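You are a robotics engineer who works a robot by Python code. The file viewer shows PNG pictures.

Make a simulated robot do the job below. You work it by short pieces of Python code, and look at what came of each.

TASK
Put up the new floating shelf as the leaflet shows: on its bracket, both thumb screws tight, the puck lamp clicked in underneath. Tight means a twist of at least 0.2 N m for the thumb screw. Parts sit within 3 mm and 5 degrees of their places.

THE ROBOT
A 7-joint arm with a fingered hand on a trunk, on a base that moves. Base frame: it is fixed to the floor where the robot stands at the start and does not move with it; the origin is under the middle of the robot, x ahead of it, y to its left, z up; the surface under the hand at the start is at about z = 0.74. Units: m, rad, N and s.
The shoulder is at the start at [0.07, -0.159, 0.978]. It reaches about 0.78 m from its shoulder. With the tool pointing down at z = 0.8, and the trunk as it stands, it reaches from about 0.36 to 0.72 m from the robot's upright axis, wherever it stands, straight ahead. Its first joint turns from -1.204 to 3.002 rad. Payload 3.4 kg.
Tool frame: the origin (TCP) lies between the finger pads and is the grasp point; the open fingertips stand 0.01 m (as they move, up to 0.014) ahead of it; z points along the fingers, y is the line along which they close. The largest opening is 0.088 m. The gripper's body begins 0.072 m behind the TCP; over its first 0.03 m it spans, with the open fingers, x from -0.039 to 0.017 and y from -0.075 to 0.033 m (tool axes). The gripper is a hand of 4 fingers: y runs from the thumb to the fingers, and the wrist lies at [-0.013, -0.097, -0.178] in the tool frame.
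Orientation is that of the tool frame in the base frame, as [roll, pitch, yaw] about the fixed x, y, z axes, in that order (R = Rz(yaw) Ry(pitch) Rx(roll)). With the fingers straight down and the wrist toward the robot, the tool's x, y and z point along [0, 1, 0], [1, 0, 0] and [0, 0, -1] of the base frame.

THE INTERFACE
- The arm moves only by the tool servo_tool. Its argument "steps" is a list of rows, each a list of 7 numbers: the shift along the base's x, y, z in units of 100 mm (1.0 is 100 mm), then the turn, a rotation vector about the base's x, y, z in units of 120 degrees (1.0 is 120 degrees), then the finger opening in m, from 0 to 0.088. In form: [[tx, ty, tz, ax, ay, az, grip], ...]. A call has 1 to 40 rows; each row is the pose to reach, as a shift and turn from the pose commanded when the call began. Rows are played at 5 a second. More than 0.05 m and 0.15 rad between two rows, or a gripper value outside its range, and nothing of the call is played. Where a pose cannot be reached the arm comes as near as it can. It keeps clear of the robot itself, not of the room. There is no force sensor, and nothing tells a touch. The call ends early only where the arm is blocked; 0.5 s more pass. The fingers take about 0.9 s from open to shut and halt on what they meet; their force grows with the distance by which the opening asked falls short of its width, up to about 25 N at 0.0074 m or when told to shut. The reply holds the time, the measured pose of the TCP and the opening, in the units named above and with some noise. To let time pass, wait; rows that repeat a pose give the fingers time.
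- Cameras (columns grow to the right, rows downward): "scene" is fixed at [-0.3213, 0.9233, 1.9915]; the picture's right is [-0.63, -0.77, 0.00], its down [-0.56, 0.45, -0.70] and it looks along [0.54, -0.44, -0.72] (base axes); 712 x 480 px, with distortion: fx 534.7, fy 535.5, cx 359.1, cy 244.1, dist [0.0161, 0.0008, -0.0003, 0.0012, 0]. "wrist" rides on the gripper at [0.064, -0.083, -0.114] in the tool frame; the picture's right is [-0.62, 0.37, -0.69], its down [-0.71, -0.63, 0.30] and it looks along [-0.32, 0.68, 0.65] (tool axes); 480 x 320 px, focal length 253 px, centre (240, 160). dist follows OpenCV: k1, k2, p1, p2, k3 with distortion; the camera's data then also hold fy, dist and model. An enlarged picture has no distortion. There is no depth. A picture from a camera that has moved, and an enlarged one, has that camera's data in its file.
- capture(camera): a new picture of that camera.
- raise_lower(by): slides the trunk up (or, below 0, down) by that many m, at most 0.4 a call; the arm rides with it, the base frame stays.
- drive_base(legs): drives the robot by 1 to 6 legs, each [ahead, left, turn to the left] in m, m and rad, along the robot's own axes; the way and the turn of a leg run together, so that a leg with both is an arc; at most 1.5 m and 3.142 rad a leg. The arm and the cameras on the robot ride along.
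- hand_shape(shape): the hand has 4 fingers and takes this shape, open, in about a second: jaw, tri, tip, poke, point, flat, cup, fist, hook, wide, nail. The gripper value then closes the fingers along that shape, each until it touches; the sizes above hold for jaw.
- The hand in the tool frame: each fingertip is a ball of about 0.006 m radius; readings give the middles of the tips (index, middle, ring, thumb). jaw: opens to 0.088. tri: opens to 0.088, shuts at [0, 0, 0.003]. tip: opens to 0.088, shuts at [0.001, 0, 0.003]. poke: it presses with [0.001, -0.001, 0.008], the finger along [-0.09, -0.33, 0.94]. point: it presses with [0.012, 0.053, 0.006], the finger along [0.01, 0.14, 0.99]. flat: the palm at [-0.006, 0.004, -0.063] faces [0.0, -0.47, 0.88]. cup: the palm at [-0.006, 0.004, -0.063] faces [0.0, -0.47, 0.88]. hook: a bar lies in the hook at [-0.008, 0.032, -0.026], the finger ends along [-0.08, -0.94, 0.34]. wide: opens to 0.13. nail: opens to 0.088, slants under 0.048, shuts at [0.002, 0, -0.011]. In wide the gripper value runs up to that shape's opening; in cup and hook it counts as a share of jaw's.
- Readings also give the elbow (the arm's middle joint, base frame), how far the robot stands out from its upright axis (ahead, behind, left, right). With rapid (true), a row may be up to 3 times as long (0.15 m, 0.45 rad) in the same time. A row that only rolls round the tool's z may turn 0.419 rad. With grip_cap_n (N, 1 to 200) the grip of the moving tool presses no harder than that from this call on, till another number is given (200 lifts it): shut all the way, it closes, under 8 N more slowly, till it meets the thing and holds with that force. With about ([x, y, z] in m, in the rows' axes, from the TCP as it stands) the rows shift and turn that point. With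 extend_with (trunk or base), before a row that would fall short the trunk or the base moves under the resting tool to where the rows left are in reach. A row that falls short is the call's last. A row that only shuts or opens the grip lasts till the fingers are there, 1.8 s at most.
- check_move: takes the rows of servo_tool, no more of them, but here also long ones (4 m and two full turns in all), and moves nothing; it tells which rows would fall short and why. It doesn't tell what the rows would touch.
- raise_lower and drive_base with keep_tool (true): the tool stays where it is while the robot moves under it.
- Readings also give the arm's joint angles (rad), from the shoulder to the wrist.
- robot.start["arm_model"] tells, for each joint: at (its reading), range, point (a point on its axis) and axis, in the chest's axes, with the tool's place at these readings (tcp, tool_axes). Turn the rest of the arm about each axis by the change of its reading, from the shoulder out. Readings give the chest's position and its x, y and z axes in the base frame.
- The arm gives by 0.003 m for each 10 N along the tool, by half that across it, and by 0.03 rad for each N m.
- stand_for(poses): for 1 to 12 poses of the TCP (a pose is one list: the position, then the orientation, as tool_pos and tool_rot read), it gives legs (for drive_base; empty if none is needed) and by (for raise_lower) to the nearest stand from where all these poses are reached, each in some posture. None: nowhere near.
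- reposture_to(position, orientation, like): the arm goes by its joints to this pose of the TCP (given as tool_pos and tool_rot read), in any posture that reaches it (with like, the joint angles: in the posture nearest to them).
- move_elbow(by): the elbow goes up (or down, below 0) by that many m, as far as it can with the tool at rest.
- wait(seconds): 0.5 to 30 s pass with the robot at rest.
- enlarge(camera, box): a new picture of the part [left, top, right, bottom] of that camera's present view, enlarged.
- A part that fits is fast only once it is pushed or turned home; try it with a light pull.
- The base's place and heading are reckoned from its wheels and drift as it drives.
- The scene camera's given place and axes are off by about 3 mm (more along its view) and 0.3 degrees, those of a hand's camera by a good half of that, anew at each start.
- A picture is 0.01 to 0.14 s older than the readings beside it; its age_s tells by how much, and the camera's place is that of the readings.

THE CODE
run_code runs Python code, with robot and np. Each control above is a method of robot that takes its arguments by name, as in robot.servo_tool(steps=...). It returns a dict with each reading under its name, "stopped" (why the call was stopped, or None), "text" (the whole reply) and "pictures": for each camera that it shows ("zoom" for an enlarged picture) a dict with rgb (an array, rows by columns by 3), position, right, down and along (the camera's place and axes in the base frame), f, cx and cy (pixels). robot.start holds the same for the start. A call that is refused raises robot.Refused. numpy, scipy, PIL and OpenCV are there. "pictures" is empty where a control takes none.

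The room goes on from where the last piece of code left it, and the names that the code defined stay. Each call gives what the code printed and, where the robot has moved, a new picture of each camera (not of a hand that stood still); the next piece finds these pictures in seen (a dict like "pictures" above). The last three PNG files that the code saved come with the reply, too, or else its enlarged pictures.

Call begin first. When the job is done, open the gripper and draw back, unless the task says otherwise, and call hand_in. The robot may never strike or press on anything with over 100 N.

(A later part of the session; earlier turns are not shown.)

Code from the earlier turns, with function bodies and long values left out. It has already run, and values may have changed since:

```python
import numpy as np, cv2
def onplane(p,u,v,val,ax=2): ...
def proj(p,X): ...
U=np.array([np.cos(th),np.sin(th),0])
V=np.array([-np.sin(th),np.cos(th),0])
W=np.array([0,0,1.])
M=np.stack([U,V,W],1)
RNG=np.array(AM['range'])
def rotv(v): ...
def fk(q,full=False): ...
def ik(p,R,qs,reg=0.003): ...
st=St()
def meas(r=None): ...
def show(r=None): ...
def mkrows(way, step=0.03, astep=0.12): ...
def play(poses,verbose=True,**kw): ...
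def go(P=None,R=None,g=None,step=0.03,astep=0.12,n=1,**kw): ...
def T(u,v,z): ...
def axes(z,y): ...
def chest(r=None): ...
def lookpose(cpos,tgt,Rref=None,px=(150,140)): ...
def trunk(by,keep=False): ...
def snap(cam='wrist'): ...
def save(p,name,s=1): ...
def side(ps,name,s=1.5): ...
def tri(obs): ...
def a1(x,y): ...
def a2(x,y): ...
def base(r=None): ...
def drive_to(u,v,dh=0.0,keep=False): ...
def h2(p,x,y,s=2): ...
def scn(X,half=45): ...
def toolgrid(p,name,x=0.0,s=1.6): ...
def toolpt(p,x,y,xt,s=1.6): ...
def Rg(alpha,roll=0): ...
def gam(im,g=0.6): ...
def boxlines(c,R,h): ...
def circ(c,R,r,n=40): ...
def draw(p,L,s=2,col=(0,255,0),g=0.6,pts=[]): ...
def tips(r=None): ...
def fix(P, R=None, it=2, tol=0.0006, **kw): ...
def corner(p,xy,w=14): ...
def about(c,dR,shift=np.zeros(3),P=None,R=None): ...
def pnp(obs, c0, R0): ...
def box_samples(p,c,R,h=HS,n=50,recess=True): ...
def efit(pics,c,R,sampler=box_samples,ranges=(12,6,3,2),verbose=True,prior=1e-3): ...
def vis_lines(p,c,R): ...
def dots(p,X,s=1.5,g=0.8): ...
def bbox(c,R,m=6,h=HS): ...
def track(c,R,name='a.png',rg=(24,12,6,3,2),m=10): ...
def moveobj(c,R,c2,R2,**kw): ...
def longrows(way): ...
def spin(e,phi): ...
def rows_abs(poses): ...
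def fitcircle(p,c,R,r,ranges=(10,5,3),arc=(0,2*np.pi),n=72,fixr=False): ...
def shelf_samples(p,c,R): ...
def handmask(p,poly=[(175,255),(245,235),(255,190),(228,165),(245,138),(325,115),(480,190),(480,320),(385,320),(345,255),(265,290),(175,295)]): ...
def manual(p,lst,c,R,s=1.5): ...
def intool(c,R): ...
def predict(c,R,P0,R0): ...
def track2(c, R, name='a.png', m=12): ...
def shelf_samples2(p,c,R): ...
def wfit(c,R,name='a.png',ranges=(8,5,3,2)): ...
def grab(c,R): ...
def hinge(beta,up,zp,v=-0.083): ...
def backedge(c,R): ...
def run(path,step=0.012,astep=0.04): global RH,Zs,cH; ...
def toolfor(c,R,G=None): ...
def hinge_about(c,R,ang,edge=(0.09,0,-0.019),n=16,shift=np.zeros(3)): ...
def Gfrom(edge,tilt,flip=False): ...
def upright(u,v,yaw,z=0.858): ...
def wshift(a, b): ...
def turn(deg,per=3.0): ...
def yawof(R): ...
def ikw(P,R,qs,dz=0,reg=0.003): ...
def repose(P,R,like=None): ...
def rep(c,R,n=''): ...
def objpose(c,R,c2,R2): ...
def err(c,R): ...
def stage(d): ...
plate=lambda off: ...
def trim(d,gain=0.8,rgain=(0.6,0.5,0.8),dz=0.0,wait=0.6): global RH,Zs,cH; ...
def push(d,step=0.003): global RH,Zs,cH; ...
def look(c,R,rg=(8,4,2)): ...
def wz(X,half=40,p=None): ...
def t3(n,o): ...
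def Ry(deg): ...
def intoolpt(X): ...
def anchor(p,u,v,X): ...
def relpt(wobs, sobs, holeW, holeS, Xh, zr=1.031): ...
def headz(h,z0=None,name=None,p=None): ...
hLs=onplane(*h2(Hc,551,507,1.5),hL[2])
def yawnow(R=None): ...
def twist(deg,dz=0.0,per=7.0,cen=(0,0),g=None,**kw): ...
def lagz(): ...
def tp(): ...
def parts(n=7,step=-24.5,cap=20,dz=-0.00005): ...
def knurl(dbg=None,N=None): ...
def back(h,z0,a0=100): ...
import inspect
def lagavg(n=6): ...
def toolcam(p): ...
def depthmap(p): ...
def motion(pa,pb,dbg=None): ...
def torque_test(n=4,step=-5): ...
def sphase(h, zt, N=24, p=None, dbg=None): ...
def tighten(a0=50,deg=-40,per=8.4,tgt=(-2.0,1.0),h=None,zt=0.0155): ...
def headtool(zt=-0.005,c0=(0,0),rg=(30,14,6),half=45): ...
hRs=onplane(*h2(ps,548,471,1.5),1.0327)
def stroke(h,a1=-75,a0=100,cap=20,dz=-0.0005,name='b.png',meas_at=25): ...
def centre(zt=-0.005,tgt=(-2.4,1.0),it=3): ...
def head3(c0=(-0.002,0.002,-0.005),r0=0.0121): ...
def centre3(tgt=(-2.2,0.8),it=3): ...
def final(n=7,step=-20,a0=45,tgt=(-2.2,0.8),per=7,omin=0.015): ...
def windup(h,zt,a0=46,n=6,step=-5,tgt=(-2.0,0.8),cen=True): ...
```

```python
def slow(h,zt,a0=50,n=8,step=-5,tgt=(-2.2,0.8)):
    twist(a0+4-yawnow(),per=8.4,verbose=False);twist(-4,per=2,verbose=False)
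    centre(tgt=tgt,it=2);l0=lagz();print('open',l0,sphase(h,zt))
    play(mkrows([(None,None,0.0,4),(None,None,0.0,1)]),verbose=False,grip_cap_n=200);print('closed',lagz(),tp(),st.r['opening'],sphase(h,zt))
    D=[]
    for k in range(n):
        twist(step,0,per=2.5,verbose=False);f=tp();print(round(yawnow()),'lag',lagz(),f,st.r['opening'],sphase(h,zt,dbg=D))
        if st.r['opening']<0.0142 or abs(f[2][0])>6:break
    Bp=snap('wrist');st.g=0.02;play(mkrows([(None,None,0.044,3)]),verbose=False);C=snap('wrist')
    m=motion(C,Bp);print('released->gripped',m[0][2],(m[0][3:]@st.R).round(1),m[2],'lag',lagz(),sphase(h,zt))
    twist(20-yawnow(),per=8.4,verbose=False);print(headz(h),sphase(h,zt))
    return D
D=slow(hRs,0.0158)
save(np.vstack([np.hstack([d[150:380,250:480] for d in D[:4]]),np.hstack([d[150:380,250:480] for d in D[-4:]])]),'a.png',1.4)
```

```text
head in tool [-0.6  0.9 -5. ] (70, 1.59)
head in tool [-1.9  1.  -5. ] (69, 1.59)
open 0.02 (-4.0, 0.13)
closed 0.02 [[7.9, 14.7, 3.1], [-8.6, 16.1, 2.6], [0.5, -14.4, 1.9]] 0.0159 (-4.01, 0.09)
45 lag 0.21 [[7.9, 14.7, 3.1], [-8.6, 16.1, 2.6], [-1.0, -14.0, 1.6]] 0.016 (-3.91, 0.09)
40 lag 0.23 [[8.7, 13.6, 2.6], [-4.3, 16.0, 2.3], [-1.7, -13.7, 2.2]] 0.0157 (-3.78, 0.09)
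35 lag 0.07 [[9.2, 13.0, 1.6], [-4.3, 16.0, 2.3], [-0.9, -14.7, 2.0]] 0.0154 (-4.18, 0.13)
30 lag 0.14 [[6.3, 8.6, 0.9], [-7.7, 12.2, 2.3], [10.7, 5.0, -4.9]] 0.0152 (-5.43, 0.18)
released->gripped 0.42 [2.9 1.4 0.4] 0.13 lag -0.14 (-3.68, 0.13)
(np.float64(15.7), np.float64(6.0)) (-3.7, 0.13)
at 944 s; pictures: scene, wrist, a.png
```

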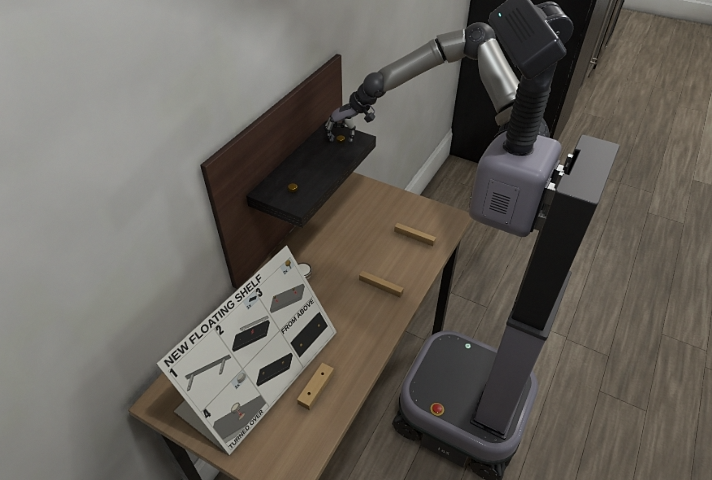

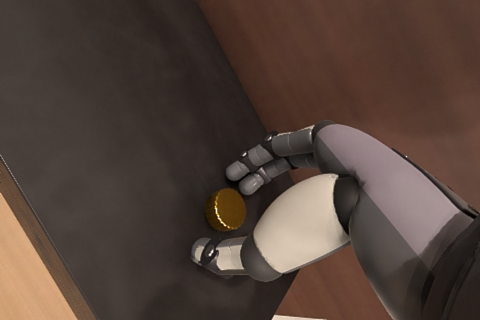

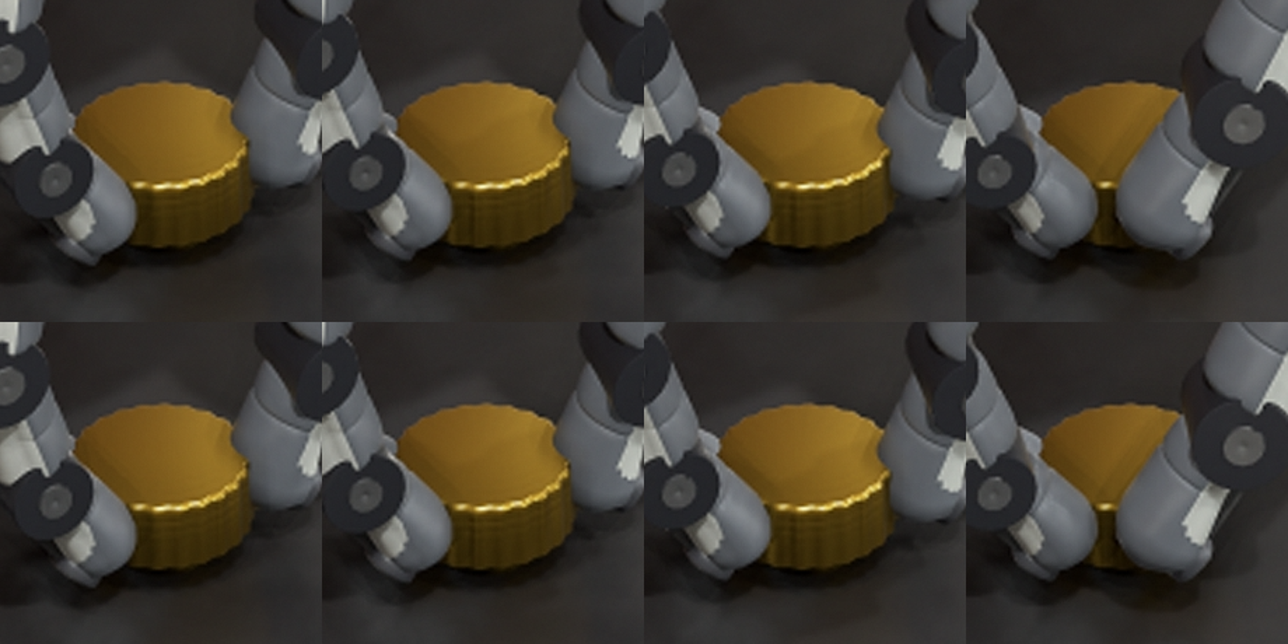

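```python
show();zR=meas()[0][2]
go(st.P+0.03*W,step=0.01,verbose=False);go(st.P+0.04*W,Ry(25),step=0.02)
drive_to(0.15,0.19)
p=snap('wrist');print(proj(p,hLs+T(-0.003,0.01,0.0125)))
```

```text
t 943.9 uvz [ 0.7476 -0.1749  1.0426] cmd-err mm [-0.6 -2.9 -0.5] deg [0.35 0.01 0.06] open 0.0417 q [ 2.3   0.56  0.59  1.66 -1.27 -0.46  0.54] stop None
t 946.0 uvz [ 0.747  -0.1735  1.1135] cmd-err mm [-1.2 -1.5  0.4] deg [-0.04 -0.06  0.11] open 0.042 q [ 2.36  0.62  0.73  1.58 -1.1  -0.68  0.26] stop None
t 948.2 uvz [0.736  0.0746 1.1143] cmd-err mm [0. 0. 0.] deg [0. 0. 0.] open 0.042 q [ 2.36  0.62  0.73  1.58 -1.1  -0.68  0.27] stop None
base (array([0.1587, 0.1872]), np.float64(-0.00997243543875248))
[177.863 204.269]
at 948 s; pictures: scene, wrist
```

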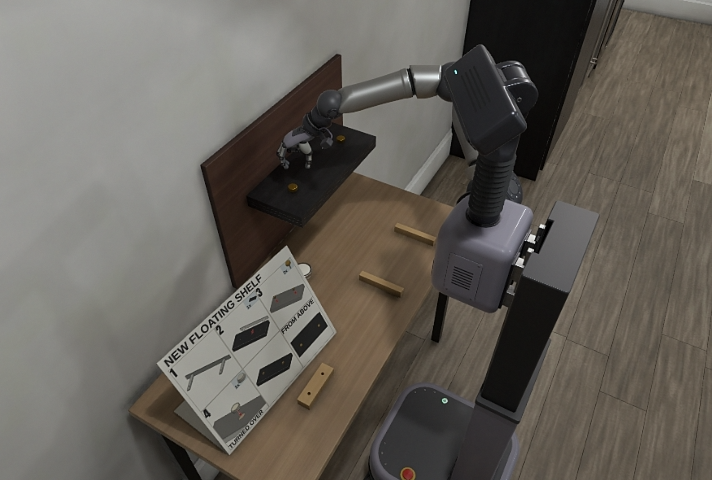

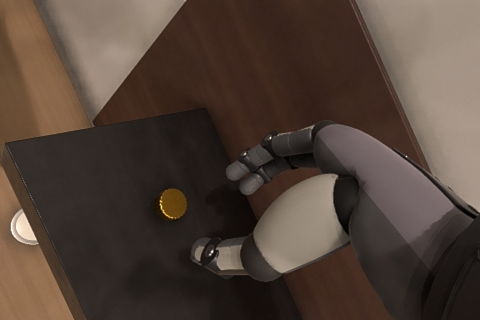

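```python
X=onplane(p,174.5,203.5,1.0458);print(X@M)
go(X+0.015*W-Ry(25)@[-0.002,0.001,0],Ry(25),0.044,step=0.015);robot.wait(seconds=0.5)
zt=meas()[0][2]-1.0458;r=headtool(zt,(-0.002,0.001));print(r[:2])
go(st.P+st.R@np.array([r[0][0]+2.2,r[0][1]-0.8,0])/1000,n=2,verbose=False)
go(st.P-(zt+0.0042)*W,step=0.005);robot.wait(seconds=0.5)
r=head3();print(r[:4]);save(r[4],'a.png');print(headz(hLs,name='b.png'),sphase(hLs,0.0155))
```

```text
[0.7476 0.0836 1.0458]
t 949.5 uvz [0.7467 0.0836 1.0599] cmd-err mm [ 0.8 -1.4 -0.9] deg [ 0.14  0.1  -0.12] open 0.042 q [ 2.26  0.56  0.68  1.57 -1.14 -0.54  0.3 ] stop None
(array([-0.1,  4.1, 14.1]), (67, 1.27))
t 952.1 uvz [0.7486 0.0854 1.0415] cmd-err mm [ 0.7 -2.9 -1. ] deg [ 0.14 -0.03 -0.12] open 0.042 q [ 2.24  0.53  0.65  1.57 -1.16 -0.49  0.34] stop None
(array([-1.8,  0.9, -5. ]), np.float64(11.87), array([-3.1,  2.5, -2.8]), (65, 1.19))
(np.float64(15.5), np.float64(5.49)) (0.05, 0.14)
at 953 s; pictures: scene, wrist, a.png, b.png
```

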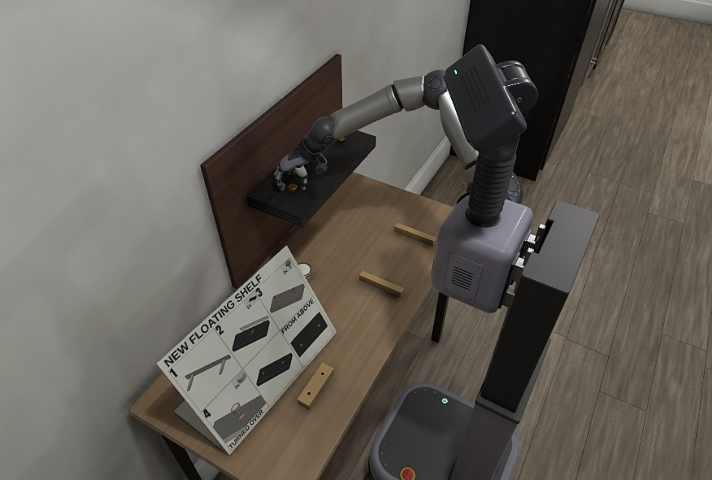

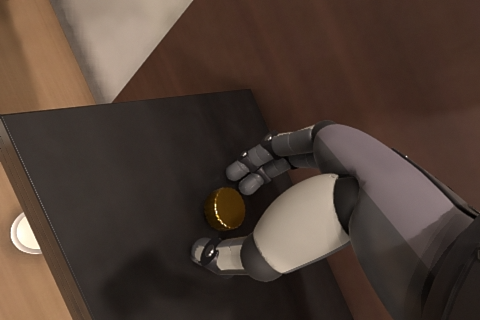

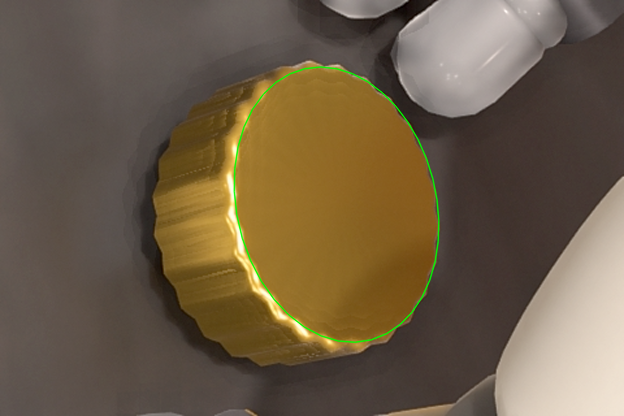

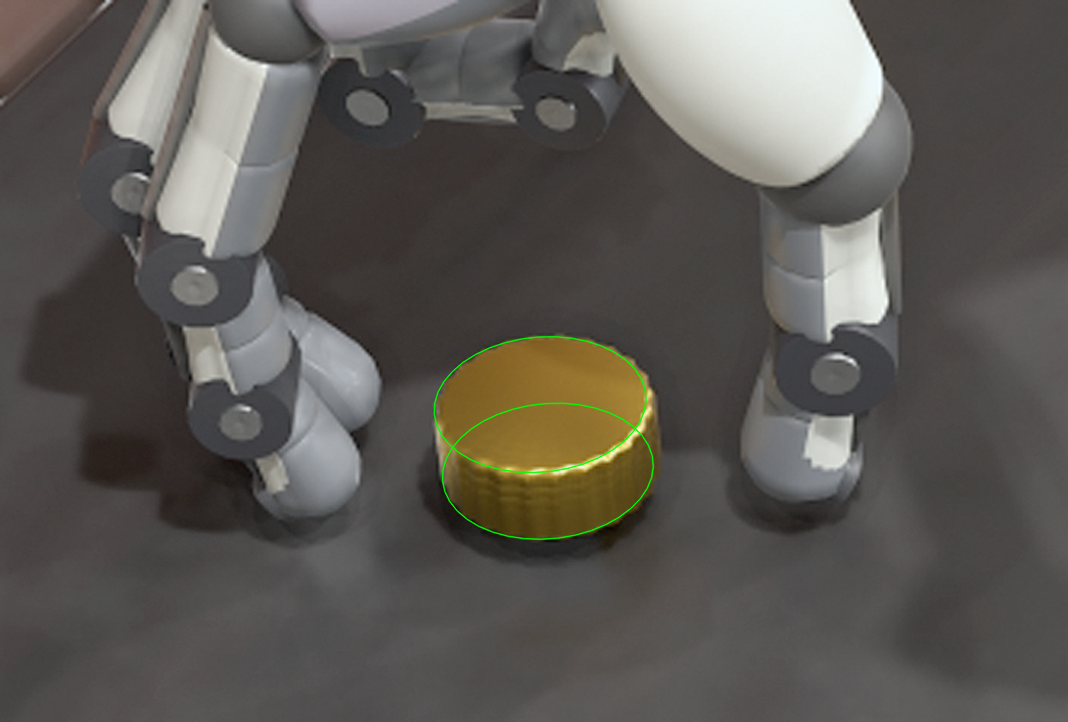

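```python
windup(hLs,0.0155,a0=48,n=8,tgt=(-1.5,0.8))
```

```text
head in tool [-2.2  1.8 -5. ] (69, 2.53)
head in tool [-1.3  0.8 -5. ] (69, 1.72)
head at end [-2.3 -1.5 -5. ]
head at start [-0.9  0.6 -5. ]
closed [[8.4, 16.2, 1.6], [-7.4, 13.4, 0.8], [1.3, -14.5, 0.9]] 0.0215
cam yaw -0.06 tilt [-0.37  0.01] tool shift [-1.  -0.8  2.4] 0.35 | read -0.12 [[8.4, 16.2, 1.6], [-8.4, 15.3, 0.7], [-1.1, -13.8, 1.2]] 0.0208
cam yaw 0.12 tilt [-0.38  0.05] tool shift [-0.9 -0.5  1.1] 0.24 | read 0.0 [[8.1, 14.0, 1.4], [-8.4, 15.3, 0.7], [-2.4, -14.0, 1.5]] 0.0202
cam yaw -0.07 tilt [-0.51  0.32] tool shift [ 1.  -1.1  1.5] 0.35 | read 0.06 [[6.7, 15.0, 2.1], [-8.0, 14.1, 1.0], [-3.2, -14.3, 1.5]] 0.0197
cam yaw 0.02 tilt [-0.71  0.15] tool shift [-0.2 -2.2 -0.6] 0.47 | read -0.06 [[6.7, 15.0, 2.1], [-8.0, 14.1, 1.0], [-3.2, -14.3, 1.5]] 0.0199
cam yaw 0.27 tilt [-0.63  0.13] tool shift [-2.1 -1.8  0.6] 0.53 | read 0.52 [[6.8, 16.1, 2.2], [-8.1, 13.0, 0.8], [-2.3, -14.5, 0.7]] 0.0197
cam yaw -0.13 tilt [-0.54  0.03] tool shift [-4.2 -2.2  0.7] 0.58 | read -0.06 [[4.7, 16.1, 1.2], [-8.4, 12.8, 1.4], [-0.2, -13.0, 1.0]] 0.02
cam yaw -0.32 tilt [-0.32  0.3 ] tool shift [-2.7 -2.6 -0.6] 0.7 | read 0.23 [[6.3, 15.7, 1.9], [-9.2, 11.9, 1.6], [0.1, -14.1, 0.9]] 0.0196
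cam yaw 0.63 tilt [-0.36 -0.17] tool shift [-5.   0.6  2.3] 0.91 | read -0.06 [[5.0, 15.8, 1.3], [-7.7, 11.7, 0.5], [0.1, -14.1, 0.9]] 0.0192
released->gripped -0.87 [ 0.8 -0.9 -0.2] 0.79
(np.float64(15.5), np.float64(5.49)) (-0.29, 0.15)
at 980 s; pictures: scene, wrist, 1186_zoom.png, 1207_zoom.png, 1208_zoom.png
```

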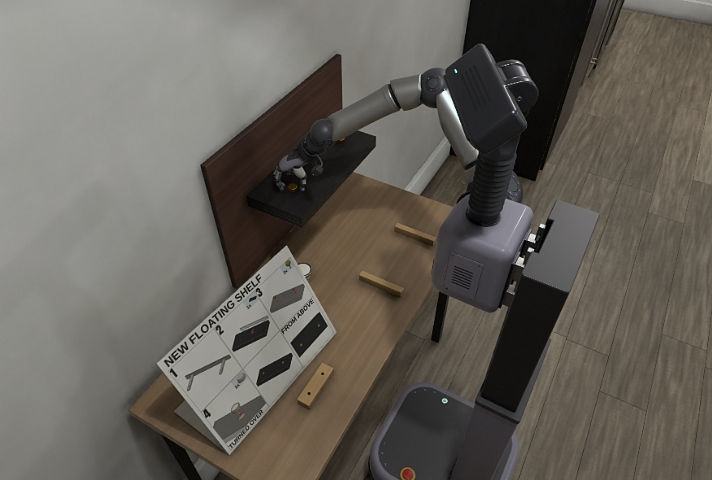

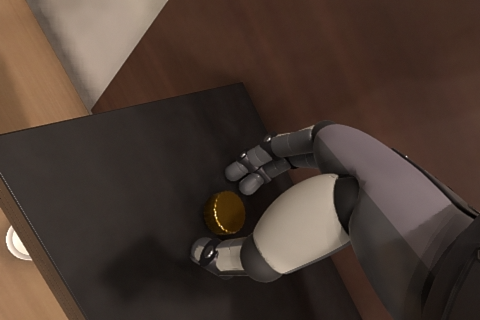

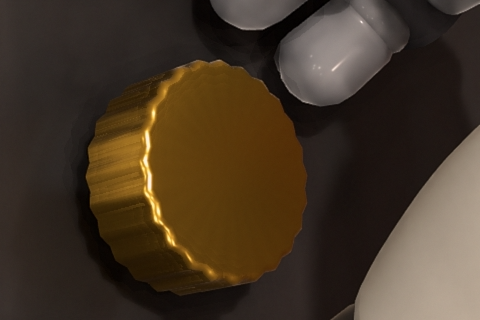

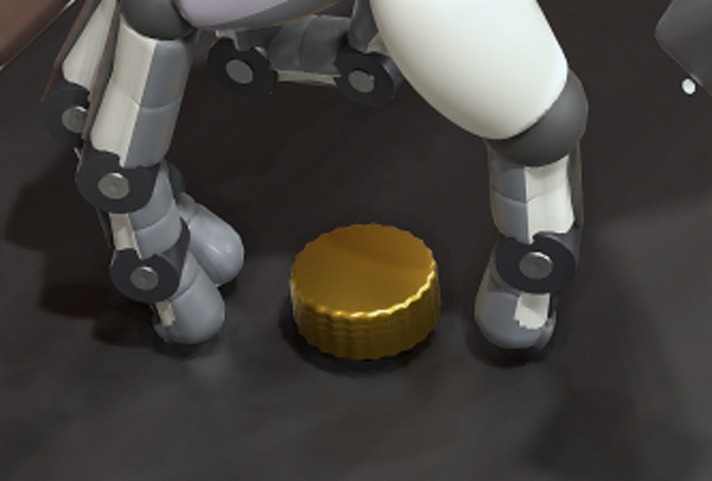

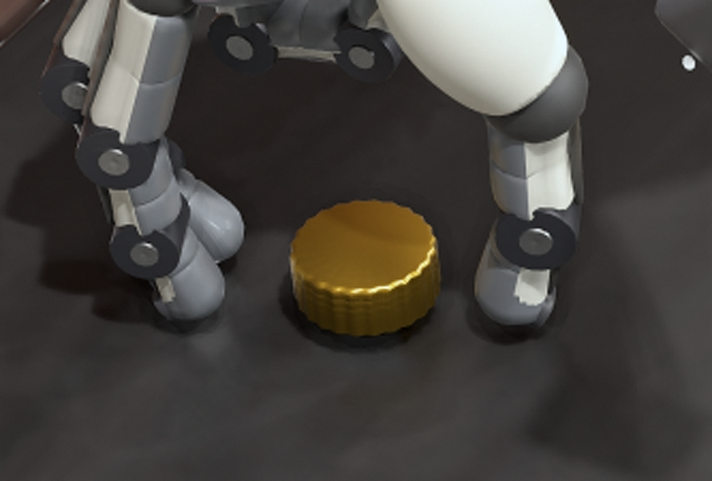

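```python
def slow2(h,zt,a0=50,n=8,step=-5,tgt=(-1.5,0.8)):
    twist(a0+4-yawnow(),per=8.4,verbose=False);twist(-4,per=2,verbose=False)
    for tr in range(3):
        centre(tgt=tgt,it=2);l0=lagz();print('open',l0,sphase(h,zt),meas()[0][2])
        play(mkrows([(None,None,0.0,4),(None,None,0.0,1)]),verbose=False,grip_cap_n=200);print('closed',lagz(),tp(),st.r['opening'])
        if st.r['opening']<0.0187 and tp()[1][1]>11.5:break
        st.g=0.02;play(mkrows([(None,None,0.044,3),(st.P-0.0007*W,None,None,1)]),verbose=False)
    else: return
    for k in range(n):
        twist(step,0,per=2.5,verbose=False);f=tp();print(round(yawnow()),'lag',lagz(),f,st.r['opening'],sphase(h,zt))
        if st.r['opening']<0.0142 or abs(f[2][0])>6:break
    Bp=snap('wrist');st.g=0.02;play(mkrows([(None,None,0.044,3)]),verbose=False);C=snap('wrist')
    m=motion(C,Bp);print('released->gripped',m[0][2],(m[0][3:]@st.R).round(1),m[2],'lag',lagz(),sphase(h,zt))
    twist(20-yawnow(),per=8.4,verbose=False);print(headz(h),sphase(h,zt))
go(st.P-0.001*W,n=2)
slow2(hLs,0.0155,a0=60,n=7)
```

```text
t 980.7 uvz [0.7503 0.087  1.0388] cmd-err mm [ 1.4 -1.7 -2.7] deg [ 0.06  0.18 -0.1 ] open 0.0428 q [ 2.26  0.48  0.59  1.58 -1.21 -0.46  0.5 ] stop None
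head in tool [-1.8  1.2 -5. ] (64, 1.84)
open -0.06 (-0.32, 0.15) 1.0418
closed -0.06 [[8.1, 15.2, 2.9], [-8.1, 14.2, 2.2], [0.2, -14.7, 2.0]] 0.0176
55 lag 0.13 [[7.5, 14.4, 2.7], [-8.1, 14.2, 2.2], [-2.0, -14.5, 2.2]] 0.0168 (-0.62, 0.1)
50 lag 0.32 [[8.6, 12.6, 3.1], [-9.3, 14.7, 2.1], [-2.6, -14.3, 1.9]] 0.0165 (-0.1, 0.1)
45 lag 0.33 [[8.1, 13.1, 2.6], [-9.3, 14.7, 2.1], [-3.0, -13.8, 2.4]] 0.0164 (0.01, 0.11)
40 lag 0.52 [[8.1, 13.1, 2.6], [-7.5, 15.4, 2.7], [-2.1, -14.0, 2.1]] 0.0165 (-0.85, 0.14)
35 lag 0.25 [[8.1, 13.1, 2.6], [-5.5, 15.7, 2.6], [-1.6, -15.0, 1.8]] 0.0164 (-0.97, 0.13)
30 lag 0.09 [[5.5, 6.7, 1.0], [-6.6, 7.9, 0.8], [14.0, 8.9, -8.9]] 0.0123 (-7.28, 0.07)
released->gripped 0.42 [ 0.5 -2.3 -3.6] 0.57 lag -0.25 (-0.12, 0.14)
(np.float64(15.5), np.float64(5.49)) (-0.17, 0.14)
at 994 s; pictures: scene, wrist, 1231_zoom.png, 1233_zoom.png, 1234_zoom.png
```

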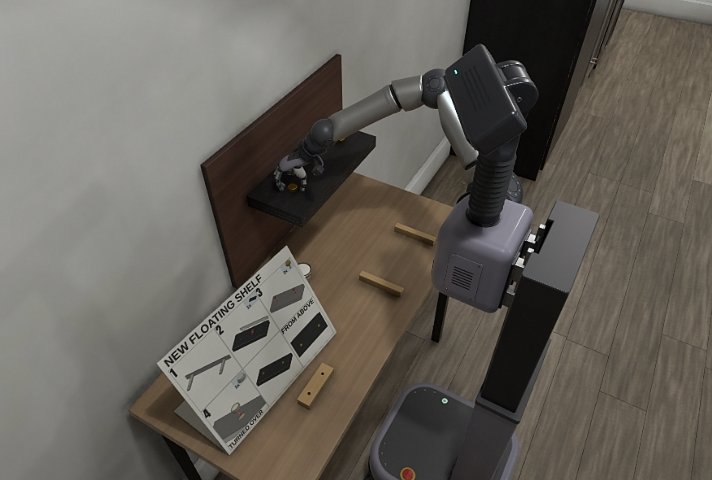

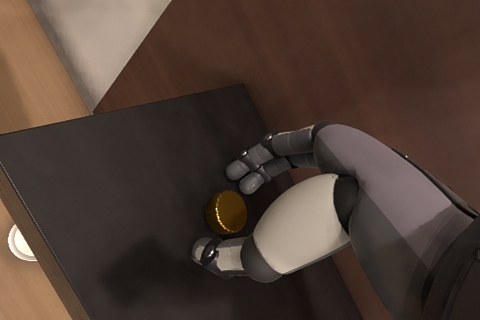

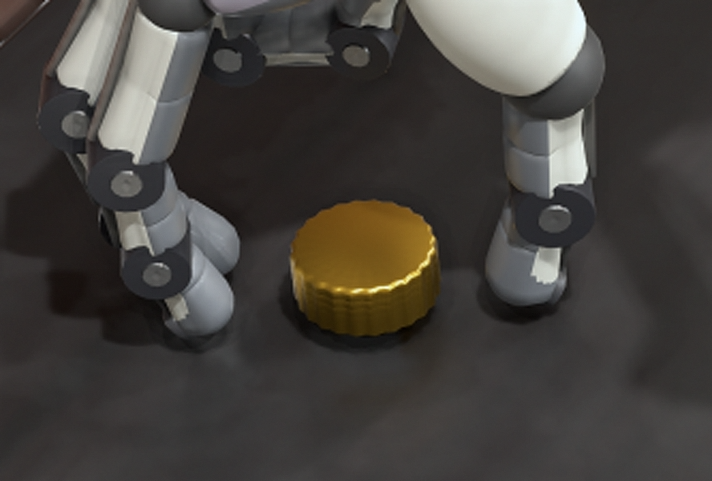

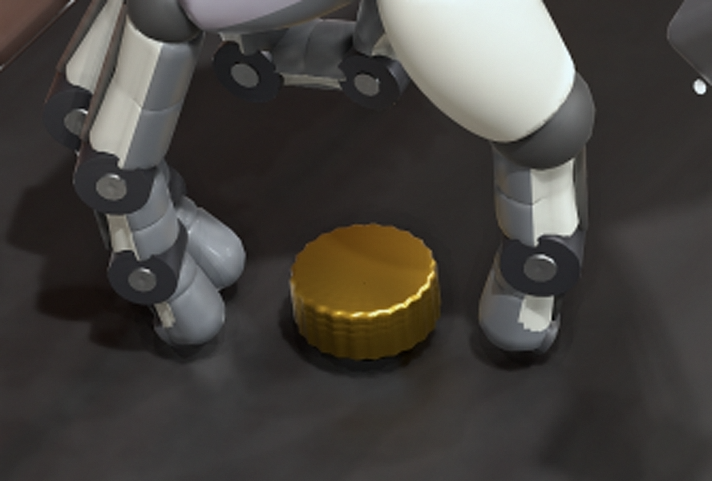

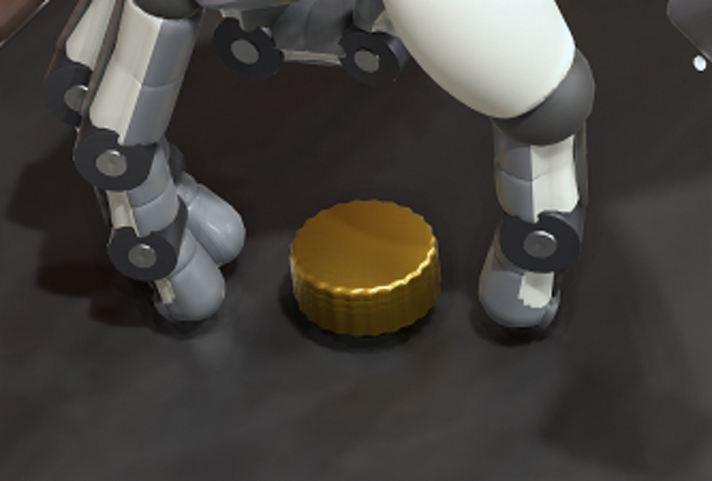

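```python
go(st.P+0.03*W,step=0.01,verbose=False);go(st.P+0.04*W,Ry(28),step=0.02,verbose=False)
go(T(0.55,0.08,1.11),Ry(30),step=0.03)
L0=T(0.718,0.113,0.765);p=scn(L0,22);save(draw(p,[],1.5,g=0.8),'a.png')
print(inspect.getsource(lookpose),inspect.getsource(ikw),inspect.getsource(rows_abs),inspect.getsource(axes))
print(st.r['elbow'] if 'elbow' in st.r else st.r.keys());print(robot.start['arm_model'])
```

```text
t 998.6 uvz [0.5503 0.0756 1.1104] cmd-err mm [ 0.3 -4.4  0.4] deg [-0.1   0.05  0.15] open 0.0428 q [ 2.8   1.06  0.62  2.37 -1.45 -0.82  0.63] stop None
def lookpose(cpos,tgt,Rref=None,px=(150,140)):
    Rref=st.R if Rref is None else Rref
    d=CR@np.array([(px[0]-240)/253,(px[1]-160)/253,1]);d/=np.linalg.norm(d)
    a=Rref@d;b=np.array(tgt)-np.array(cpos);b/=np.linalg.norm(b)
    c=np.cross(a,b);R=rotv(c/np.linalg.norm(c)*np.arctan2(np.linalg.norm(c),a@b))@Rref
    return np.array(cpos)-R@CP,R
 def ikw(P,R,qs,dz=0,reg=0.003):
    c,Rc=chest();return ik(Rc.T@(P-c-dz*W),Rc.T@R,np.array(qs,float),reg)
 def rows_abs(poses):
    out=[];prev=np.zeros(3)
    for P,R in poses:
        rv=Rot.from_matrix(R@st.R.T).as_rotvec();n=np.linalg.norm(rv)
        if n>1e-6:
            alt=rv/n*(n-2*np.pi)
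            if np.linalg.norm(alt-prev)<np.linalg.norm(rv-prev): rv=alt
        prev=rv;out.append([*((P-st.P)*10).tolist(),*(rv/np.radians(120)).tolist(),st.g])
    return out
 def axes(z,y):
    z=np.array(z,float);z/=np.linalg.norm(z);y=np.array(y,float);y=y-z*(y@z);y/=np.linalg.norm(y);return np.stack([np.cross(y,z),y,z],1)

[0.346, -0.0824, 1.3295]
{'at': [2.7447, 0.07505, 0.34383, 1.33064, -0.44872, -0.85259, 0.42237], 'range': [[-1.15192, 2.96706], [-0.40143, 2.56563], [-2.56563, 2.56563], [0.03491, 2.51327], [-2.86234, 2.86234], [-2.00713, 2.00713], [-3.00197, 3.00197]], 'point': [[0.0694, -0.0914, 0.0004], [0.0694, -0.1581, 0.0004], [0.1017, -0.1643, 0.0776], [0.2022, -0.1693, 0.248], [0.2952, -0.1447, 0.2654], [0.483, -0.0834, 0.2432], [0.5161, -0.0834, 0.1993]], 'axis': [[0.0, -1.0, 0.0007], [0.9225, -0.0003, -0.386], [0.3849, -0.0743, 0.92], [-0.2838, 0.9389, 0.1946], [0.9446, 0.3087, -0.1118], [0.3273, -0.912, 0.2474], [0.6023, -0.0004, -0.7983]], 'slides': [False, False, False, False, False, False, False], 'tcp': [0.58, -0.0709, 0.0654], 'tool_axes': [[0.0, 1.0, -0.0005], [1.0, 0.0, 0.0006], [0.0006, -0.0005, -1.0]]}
at 999 s; pictures: scene, wrist, a.png
```

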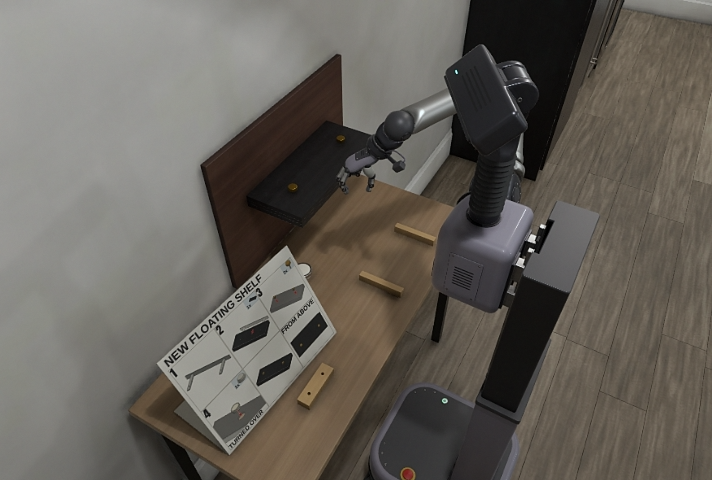

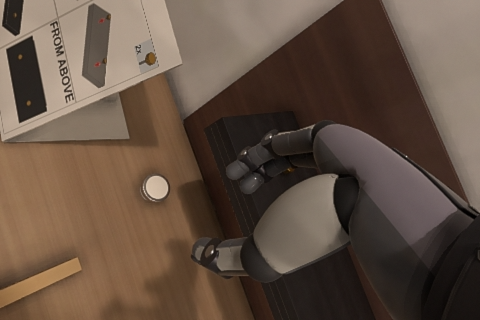

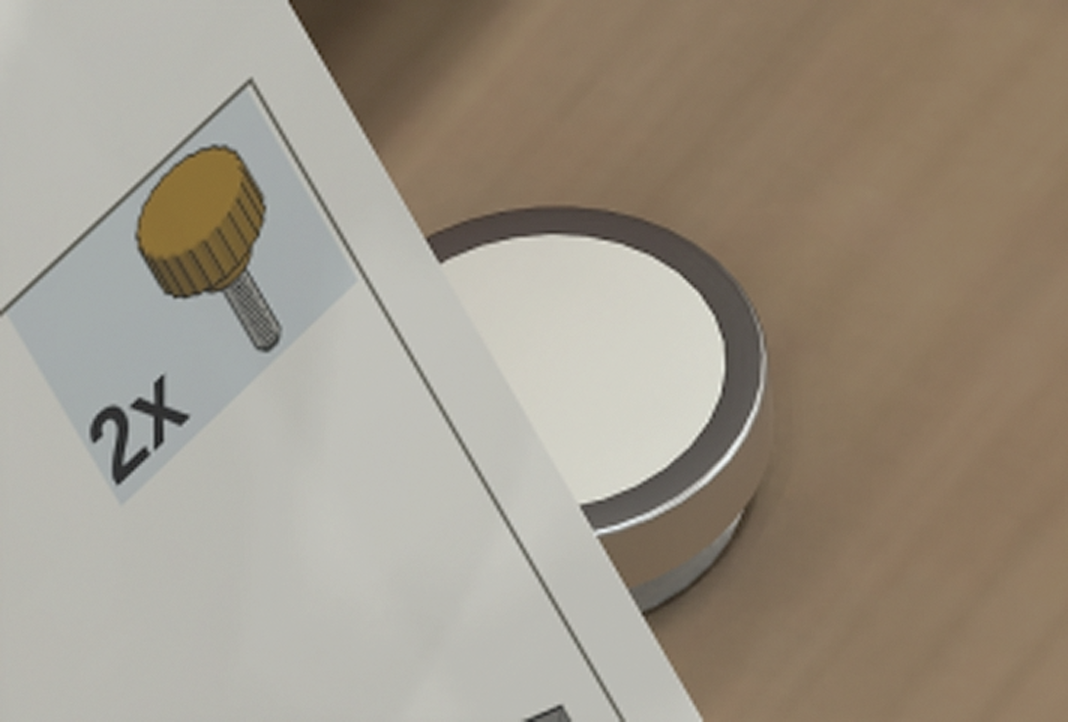

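```python
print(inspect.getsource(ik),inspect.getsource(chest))
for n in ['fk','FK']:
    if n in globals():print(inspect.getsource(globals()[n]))
print(chest()[0]@M,base())
```

```text
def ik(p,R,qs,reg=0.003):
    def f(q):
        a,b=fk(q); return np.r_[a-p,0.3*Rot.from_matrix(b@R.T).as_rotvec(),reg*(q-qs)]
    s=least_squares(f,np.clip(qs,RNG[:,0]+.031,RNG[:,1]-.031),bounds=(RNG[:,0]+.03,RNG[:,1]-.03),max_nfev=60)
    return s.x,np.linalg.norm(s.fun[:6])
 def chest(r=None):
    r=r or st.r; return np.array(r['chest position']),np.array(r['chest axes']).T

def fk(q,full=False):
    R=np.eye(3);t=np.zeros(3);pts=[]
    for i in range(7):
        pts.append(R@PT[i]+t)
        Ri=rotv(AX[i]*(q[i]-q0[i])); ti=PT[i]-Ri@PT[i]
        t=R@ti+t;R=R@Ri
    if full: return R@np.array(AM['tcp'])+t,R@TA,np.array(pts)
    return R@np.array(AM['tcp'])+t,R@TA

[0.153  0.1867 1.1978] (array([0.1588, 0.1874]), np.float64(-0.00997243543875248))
at 999 s; pictures: none, as the robot has not moved
```

```python
rng=np.random.default_rng(0)
def sols(P,R,b,cz,n=40,seeds=None):
    c=T(b[0]-0.005,b[1],cz);out=[]
    for s in (seeds if seeds is not None else rng.uniform(RNG[:,0],RNG[:,1],(n,7))):
        q,e=ik(M.T@(P-c),M.T@R,np.array(s,float),0.0005)
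        if e<1e-3:
            pts=fk(q,True)[2]+c@M;mg=np.minimum(q-RNG[:,0],RNG[:,1]-q).min();out.append((q,pts[3],pts[5],mg))
    return out
def Rup(yaw,al=0): # tool up, y toward U turned by yaw
    return rotv(W*np.radians(yaw))@rotv(V*np.radians(al))@axes(W,U)
def pr(S,k=8):
    S=sorted(S,key=lambda s:s[1][2]);idx=np.unique(np.linspace(0,len(S)-1,k).astype(int)) if S else []
    for i in idx:s=S[i];print('  q',s[0].round(2),'elbow',s[1].round(2),'wrist',s[2].round(3),'margin',round(s[3],2))
for b,cz in [((0.10,0.22),1.02),((0.15,0.22),0.98)]:
    print('pick',b,cz);pr(sols(T(0.716,0.125,0.758),Ry(30),b,cz))
for b,cz in [((0.10,0.05),1.02),((0.10,0.1),0.92),((0.15,0.1),1.05)]:
    print('ins',b,cz);pr(sols(T(0.750,-0.047,0.98),Rup(0),b,cz),12)
```

```text
pick (0.1, 0.22) 1.02
  q [ 1.12  0.64  2.01  1.36 -2.03 -1.    0.12] elbow [ 0.39 -0.08  0.93] wrist [0.638 0.066 0.936] margin 0.56
  q [ 1.24  0.67  1.81  1.36 -1.93 -0.91  0.17] elbow [ 0.39 -0.09  0.95] wrist [0.638 0.066 0.936] margin 0.75
  q [ 1.42  0.69  1.53  1.36  1.35  0.78 -2.92] elbow [ 0.4  -0.09  0.98] wrist [0.638 0.066 0.936] margin 0.08
  q [ 1.58  0.66  1.27  1.36 -1.65 -0.65  0.25] elbow [ 0.4  -0.09  1.02] wrist [0.638 0.066 0.936] margin 1.07
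  q [ 1.88  0.51  0.75  1.36  1.92  0.38 -2.97] elbow [ 0.41 -0.06  1.08] wrist [0.638 0.066 0.936] margin 0.03
  q [2.   0.36 0.48 1.36 2.47 0.23 2.97] elbow [ 0.42 -0.02  1.11] wrist [0.638 0.066 0.936] margin 0.03
  q [ 2.02  0.32  0.42  1.36 -0.43 -0.21 -0.36] elbow [ 0.42 -0.01  1.11] wrist [0.638 0.066 0.936] margin 0.72
  q [ 2.07  0.18  0.23  1.36  0.43 -0.21 -1.05] elbow [0.42 0.02 1.13] wrist [0.638 0.066 0.936] margin 0.58
pick (0.15, 0.22) 0.98
  q [ 1.1   0.79  2.06  1.67 -2.05 -1.11  0.28] elbow [ 0.41 -0.12  0.9 ] wrist [0.638 0.066 0.936] margin 0.51
  q [ 1.68  0.83  1.28  1.67 -1.78 -0.75  0.44] elbow [ 0.42 -0.13  1.  ] wrist [0.638 0.066 0.936] margin 0.84
  q [-1.12  2.46 -2.35  1.67 -1.55 -0.48  0.49] elbow [ 0.43 -0.1   1.06] wrist [0.638 0.066 0.936] margin 0.03
  q [ 2.24  0.39  0.38  1.67 -0.9  -0.16  0.14] elbow [ 0.44 -0.04  1.12] wrist [0.638 0.066 0.936] margin 0.72
  q [2.27 0.33 0.31 1.67 2.7  0.12 2.88] elbow [ 0.44 -0.02  1.13] wrist [0.638 0.066 0.936] margin 0.12
  q [ 2.28  0.3   0.29  1.67 -0.23 -0.11 -0.46] elbow [ 0.44 -0.01  1.13] wrist [0.638 0.066 0.936] margin 0.69
  q [ 2.3   0.23  0.21  1.67  0.48 -0.12 -1.09] elbow [0.44 0.   1.14] wrist [0.638 0.066 0.936] margin 0.63
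  q [ 2.32 -0.01  0.01  1.67 -1.8   0.31  1.38] elbow [0.44 0.06 1.15] wrist [0.638 0.066 0.936] margin 0.39
ins (0.1, 0.05) 1.02
  q [ 0.83  0.19  2.35  0.9   0.96 -1.07 -0.51] elbow [ 0.38 -0.14  0.85] wrist [ 0.653 -0.034  0.802] margin 0.21
  q [ 0.88  0.24  2.21  0.9   1.11 -1.12 -0.54] elbow [ 0.39 -0.15  0.86] wrist [ 0.653 -0.034  0.802] margin 0.36
  q [ 0.88  0.24  2.2   0.9   1.12 -1.13 -0.54] elbow [ 0.39 -0.15  0.86] wrist [ 0.653 -0.034  0.802] margin 0.37
  q [ 0.89  0.24  2.19  0.9   1.14 -1.13 -0.55] elbow [ 0.39 -0.15  0.86] wrist [ 0.653 -0.034  0.802] margin 0.38
  q [ 0.9   0.25  2.16  0.9   1.16 -1.14 -0.55] elbow [ 0.39 -0.15  0.86] wrist [ 0.653 -0.034  0.802] margin 0.4
  q [ 0.93  0.27  2.07  0.9  -1.89  1.18  2.58] elbow [ 0.39 -0.16  0.87] wrist [ 0.653 -0.034  0.802] margin 0.43
  q [ 0.97  0.29  1.98  0.9  -1.81  1.22  2.56] elbow [ 0.4  -0.16  0.87] wrist [ 0.653 -0.034  0.802] margin 0.44
  q [ 1.01  0.3   1.88  0.9  -1.71  1.26  2.56] elbow [ 0.4  -0.17  0.88] wrist [ 0.653 -0.034  0.802] margin 0.45
  q [ 1.18  0.32  1.51  0.9   1.74 -1.4  -0.58] elbow [ 0.42 -0.17  0.91] wrist [ 0.653 -0.034  0.802] margin 0.6
  q [ 1.37  0.26  1.05  0.9   2.15 -1.58 -0.51] elbow [ 0.43 -0.16  0.95] wrist [ 0.653 -0.034  0.802] margin 0.43
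  q [ 1.39  0.25  1.    0.9  -0.95  1.6   2.64] elbow [ 0.43 -0.15  0.96] wrist [ 0.653 -0.034  0.802] margin 0.36
  q [ 1.51  0.14  0.65  0.9  -0.61  1.71  2.75] elbow [ 0.44 -0.13  0.98] wrist [ 0.653 -0.034  0.802] margin 0.25
ins (0.1, 0.1) 0.92
  q [ 0.94  0.44  2.3   1.21  1.27 -0.89 -0.67] elbow [ 0.39 -0.16  0.78] wrist [ 0.653 -0.034  0.802] margin 0.26
  q [ 0.94  0.44  2.29  1.21  1.28 -0.89 -0.67] elbow [ 0.39 -0.16  0.78] wrist [ 0.653 -0.034  0.802] margin 0.27
  q [ 1.11  0.53  1.97  1.21 -1.59  1.06  2.44] elbow [ 0.4  -0.18  0.82] wrist [ 0.653 -0.034  0.802] margin 0.56
  q [ 1.14  0.54  1.91  1.21  1.59 -1.09 -0.7 ] elbow [ 0.4  -0.18  0.82] wrist [ 0.653 -0.034  0.802] margin 0.66
  q [ 1.15  0.54  1.9   1.21  1.6  -1.09 -0.7 ] elbow [ 0.4  -0.18  0.82] wrist [ 0.653 -0.034  0.802] margin 0.67
  q [ 1.25  0.57  1.71  1.21  1.73 -1.18 -0.69] elbow [ 0.4  -0.18  0.85] wrist [ 0.653 -0.034  0.802] margin 0.82
  q [ 1.48  0.55  1.32  1.21  1.99 -1.36 -0.64] elbow [ 0.42 -0.18  0.89] wrist [ 0.653 -0.034  0.802] margin 0.65
  q [ 1.64  0.49  1.02  1.21  2.2  -1.49 -0.56] elbow [ 0.42 -0.17  0.92] wrist [ 0.653 -0.034  0.802] margin 0.52
  q [ 1.65  0.49  0.99  1.21 -0.92  1.5   2.59] elbow [ 0.42 -0.17  0.93] wrist [ 0.653 -0.034  0.802] margin 0.42
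  q [ 1.92 -0.26 -0.29  1.21  0.37  1.71 -2.97] elbow [0.43 0.   0.99] wrist [ 0.653 -0.034  0.802] margin 0.03
  q [ 1.92 -0.26 -0.29  1.21  0.37  1.71 -2.97] elbow [0.43 0.   0.99] wrist [ 0.653 -0.034  0.802] margin 0.03
  q [ 1.93 -0.22 -0.23  1.21 -2.83 -1.72  0.13] elbow [ 0.43 -0.    0.99] wrist [ 0.653 -0.034  0.802] margin 0.03
ins (0.15, 0.1) 1.05
  q [ 0.56  0.33  2.54  1.2   0.83 -1.01 -0.47] elbow [ 0.38 -0.13  0.83] wrist [ 0.653 -0.034  0.802] margin 0.03
  q [ 0.58  0.35  2.5   1.2   0.88 -1.03 -0.49] elbow [ 0.38 -0.14  0.84] wrist [ 0.653 -0.034  0.802] margin 0.07
  q [ 0.72  0.47  2.19  1.2  -1.96  1.17  2.55] elbow [ 0.4  -0.16  0.87] wrist [ 0.653 -0.034  0.802] margin 0.38
  q [ 1.05  0.57  1.59  1.2   1.64 -1.46 -0.64] elbow [ 0.43 -0.18  0.92] wrist [ 0.653 -0.034  0.802] margin 0.55
  q [ 1.24  0.54  1.24  1.2   1.88 -1.62 -0.61] elbow [ 0.45 -0.18  0.96] wrist [ 0.653 -0.034  0.802] margin 0.39
  q [ 1.27  0.53  1.19  1.2  -1.22  1.64  2.54] elbow [ 0.45 -0.18  0.96] wrist [ 0.653 -0.034  0.802] margin 0.37
  q [ 1.59 -0.37 -0.48  1.2  -2.5  -1.92  0.29] elbow [0.48 0.03 1.03] wrist [ 0.653 -0.034  0.802] margin 0.03
  q [ 1.59 -0.37 -0.48  1.2  -2.5  -1.92  0.29] elbow [0.48 0.03 1.03] wrist [ 0.653 -0.034  0.802] margin 0.03
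  q [ 1.59 -0.37 -0.48  1.2   0.64  1.92 -2.85] elbow [0.48 0.03 1.03] wrist [ 0.653 -0.034  0.802] margin 0.03
  q [ 1.59 -0.37 -0.48  1.2   0.64  1.92 -2.85] elbow [0.48 0.03 1.03] wrist [ 0.653 -0.034  0.802] margin 0.03
  q [ 1.64 -0.26 -0.3   1.2   0.44  1.98 -2.95] elbow [0.49 0.01 1.04] wrist [ 0.653 -0.034  0.802] margin 0.03
  q [ 1.64 -0.26 -0.3   1.2  -2.71 -1.98  0.19] elbow [0.49 0.01 1.04] wrist [ 0.653 -0.034  0.802] margin 0.03
at 999 s; pictures: none, as the robot has not moved
```

```python
Pm,Rm_=meas();OFFn=T(-0.005,0.012,-0.003)
wr=Pm+Rm_@[-0.013,-0.097,-0.178]-OFFn
p=scn(wr-0.03*W+0.02*U,60);Rv=np.stack([p['right'],p['down'],p['along']],1)
save(draw(p,[circ(wr,Rv,0.03),circ(wr,Rv,0.04),circ(wr,Rv,0.05)],1.5,g=0.7),'a.png')
```

```text
at 999 s; pictures: a.png
```

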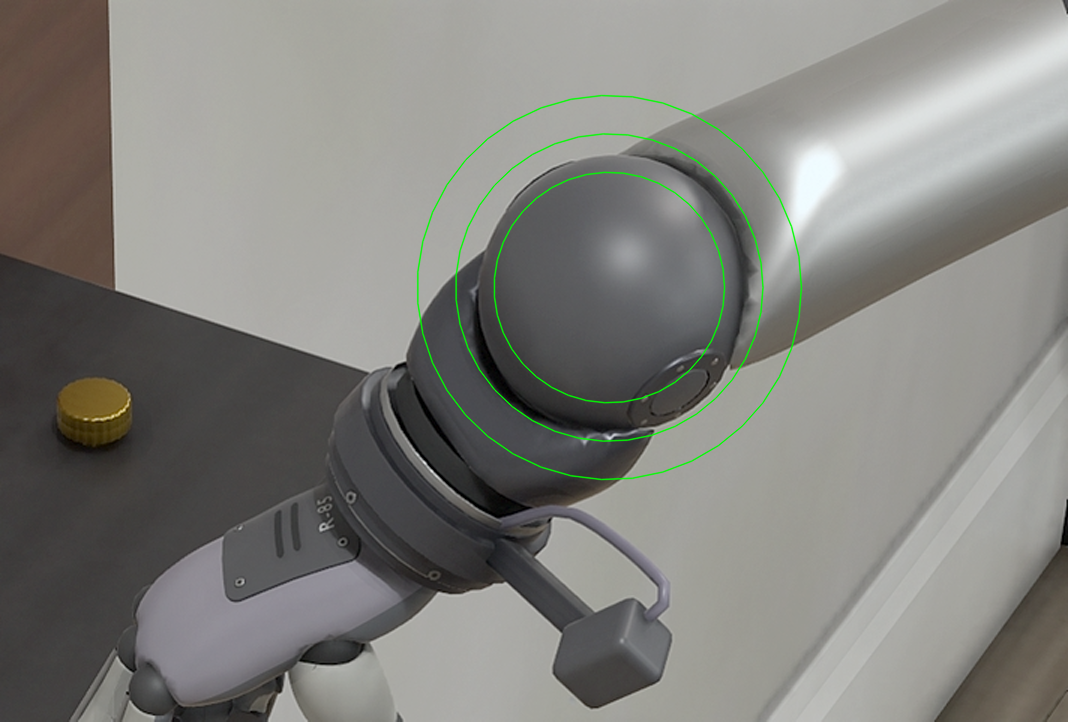

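```python
go(T(0.59,0.07,1.11),step=0.03,verbose=False)
drive_to(0.10,0.22);trunk(-0.18)
go(T(0.60,0.11,0.84),Ry(30),0.08,step=0.025);print(np.array(st.r['elbow'])@M,chest()[0]@M)
Lr=T(0.714,0.125,0.763);pL1=wz(Lr,40);save(draw(pL1,[circ(Lr,M,0.028)],2,g=0.8),'a.png')
```

```text
t 1001.2 uvz [0.5341 0.0994 1.1106] cmd-err mm [0. 0. 0.] deg [0. 0. 0.] open 0.0428 q [ 2.65  1.02  0.7   2.21 -1.42 -0.81  0.53] stop None
base (array([0.0934, 0.2185]), np.float64(-0.011972435438752482))
t 1003.9 uvz [0.5335 0.0997 0.9322] cmd-err mm [0. 0. 0.] deg [0. 0. 0.] open 0.0428 q [ 2.64  1.03  0.7   2.21 -1.43 -0.81  0.53] stop None
t 1005.4 uvz [0.5999 0.1112 0.8357] cmd-err mm [-0.1  1.2 -4.3] deg [ 0.13  0.12 -0.02] open 0.0798 q [ 2.31  0.8   0.65  1.99 -1.62 -0.52  0.63] stop None
[ 0.3287 -0.1304  1.1406] [0.0951 0.2194 1.0156]
at 1005 s; pictures: scene, wrist, a.png
```

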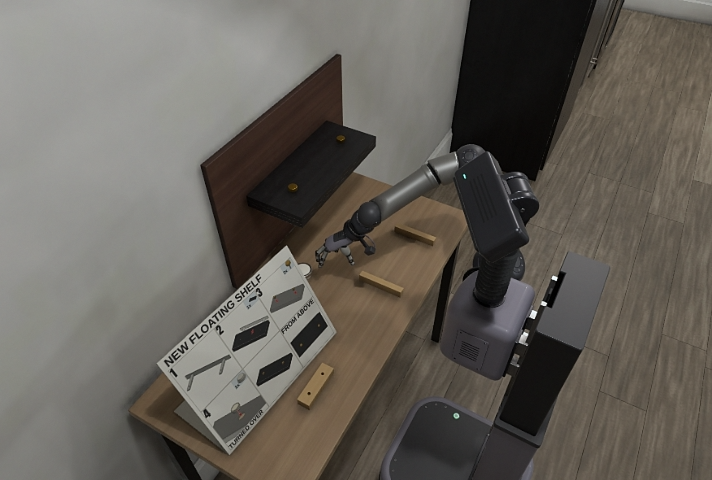

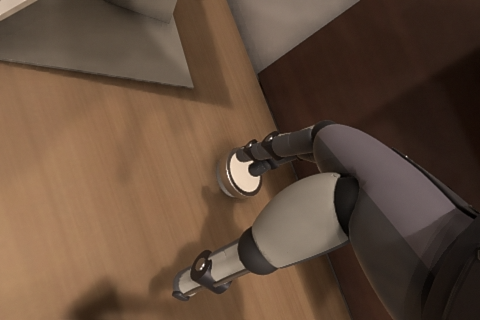

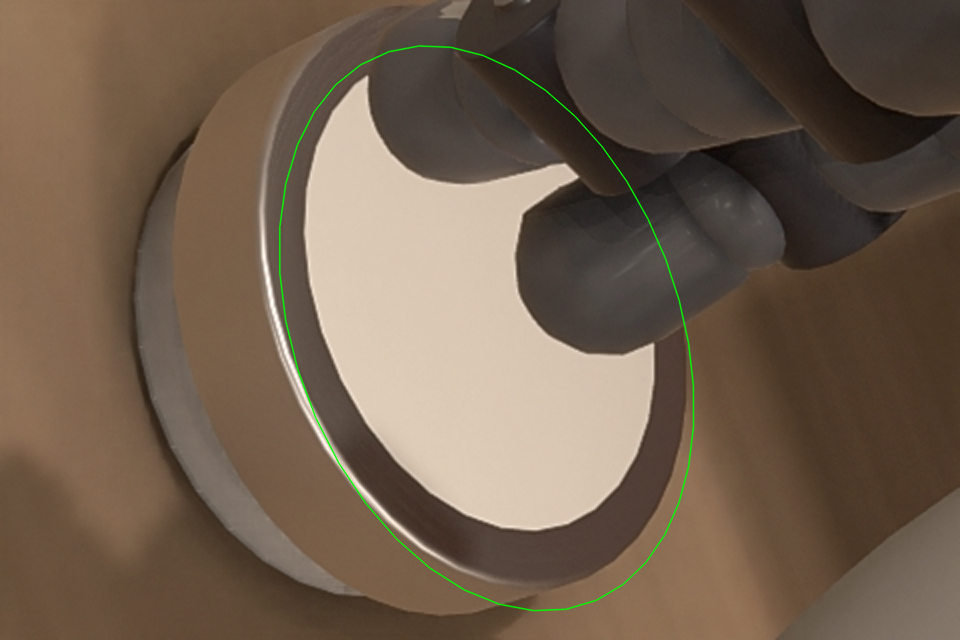

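```python
go(T(0.625,0.06,0.84),Ry(15),step=0.02);robot.wait(seconds=0.5)
pL2=wz(Lr,45);pLs=scn(L0,22)
c,r,e=fitcircle(pL2,Lr+T(0.002,0.003,0.0),M,0.0225,ranges=(30,16,8,4));print('lens',c@M,r,e)
cs,rs,es=fitcircle(pLs,L0,M,0.0225,ranges=(30,16,8,4),arc=(np.radians(150),np.radians(330)));print('lens scene',cs@M,rs,es)
save(draw(pL2,[circ(c,M,r),circ(c,M,0.028),circ(c-0.012*W,M,0.028),circ(c-0.025*W,M,0.025)],2,g=0.8),'a.png')
save(draw(pLs,[circ(cs,M,rs),circ(cs,M,0.028),circ(cs-0.012*W,M,0.028),circ(cs-0.025*W,M,0.025)],1.5,g=0.8),'b.png')
```

```text
t 1006.5 uvz [0.6259 0.0612 0.8382] cmd-err mm [ 0.9  1.2 -1.8] deg [0.2  0.15 0.02] open 0.0798 q [ 2.33  0.83  0.6   1.92 -1.72 -0.58  0.85] stop None
lens [0.7138 0.1285 0.763 ] 0.02363676160414063 (72, 0.24)
lens scene [0.7192 0.1141 0.765 ] 0.02361850655880633 (72, 0.21)
at 1007 s; pictures: scene, wrist, a.png, b.png
```

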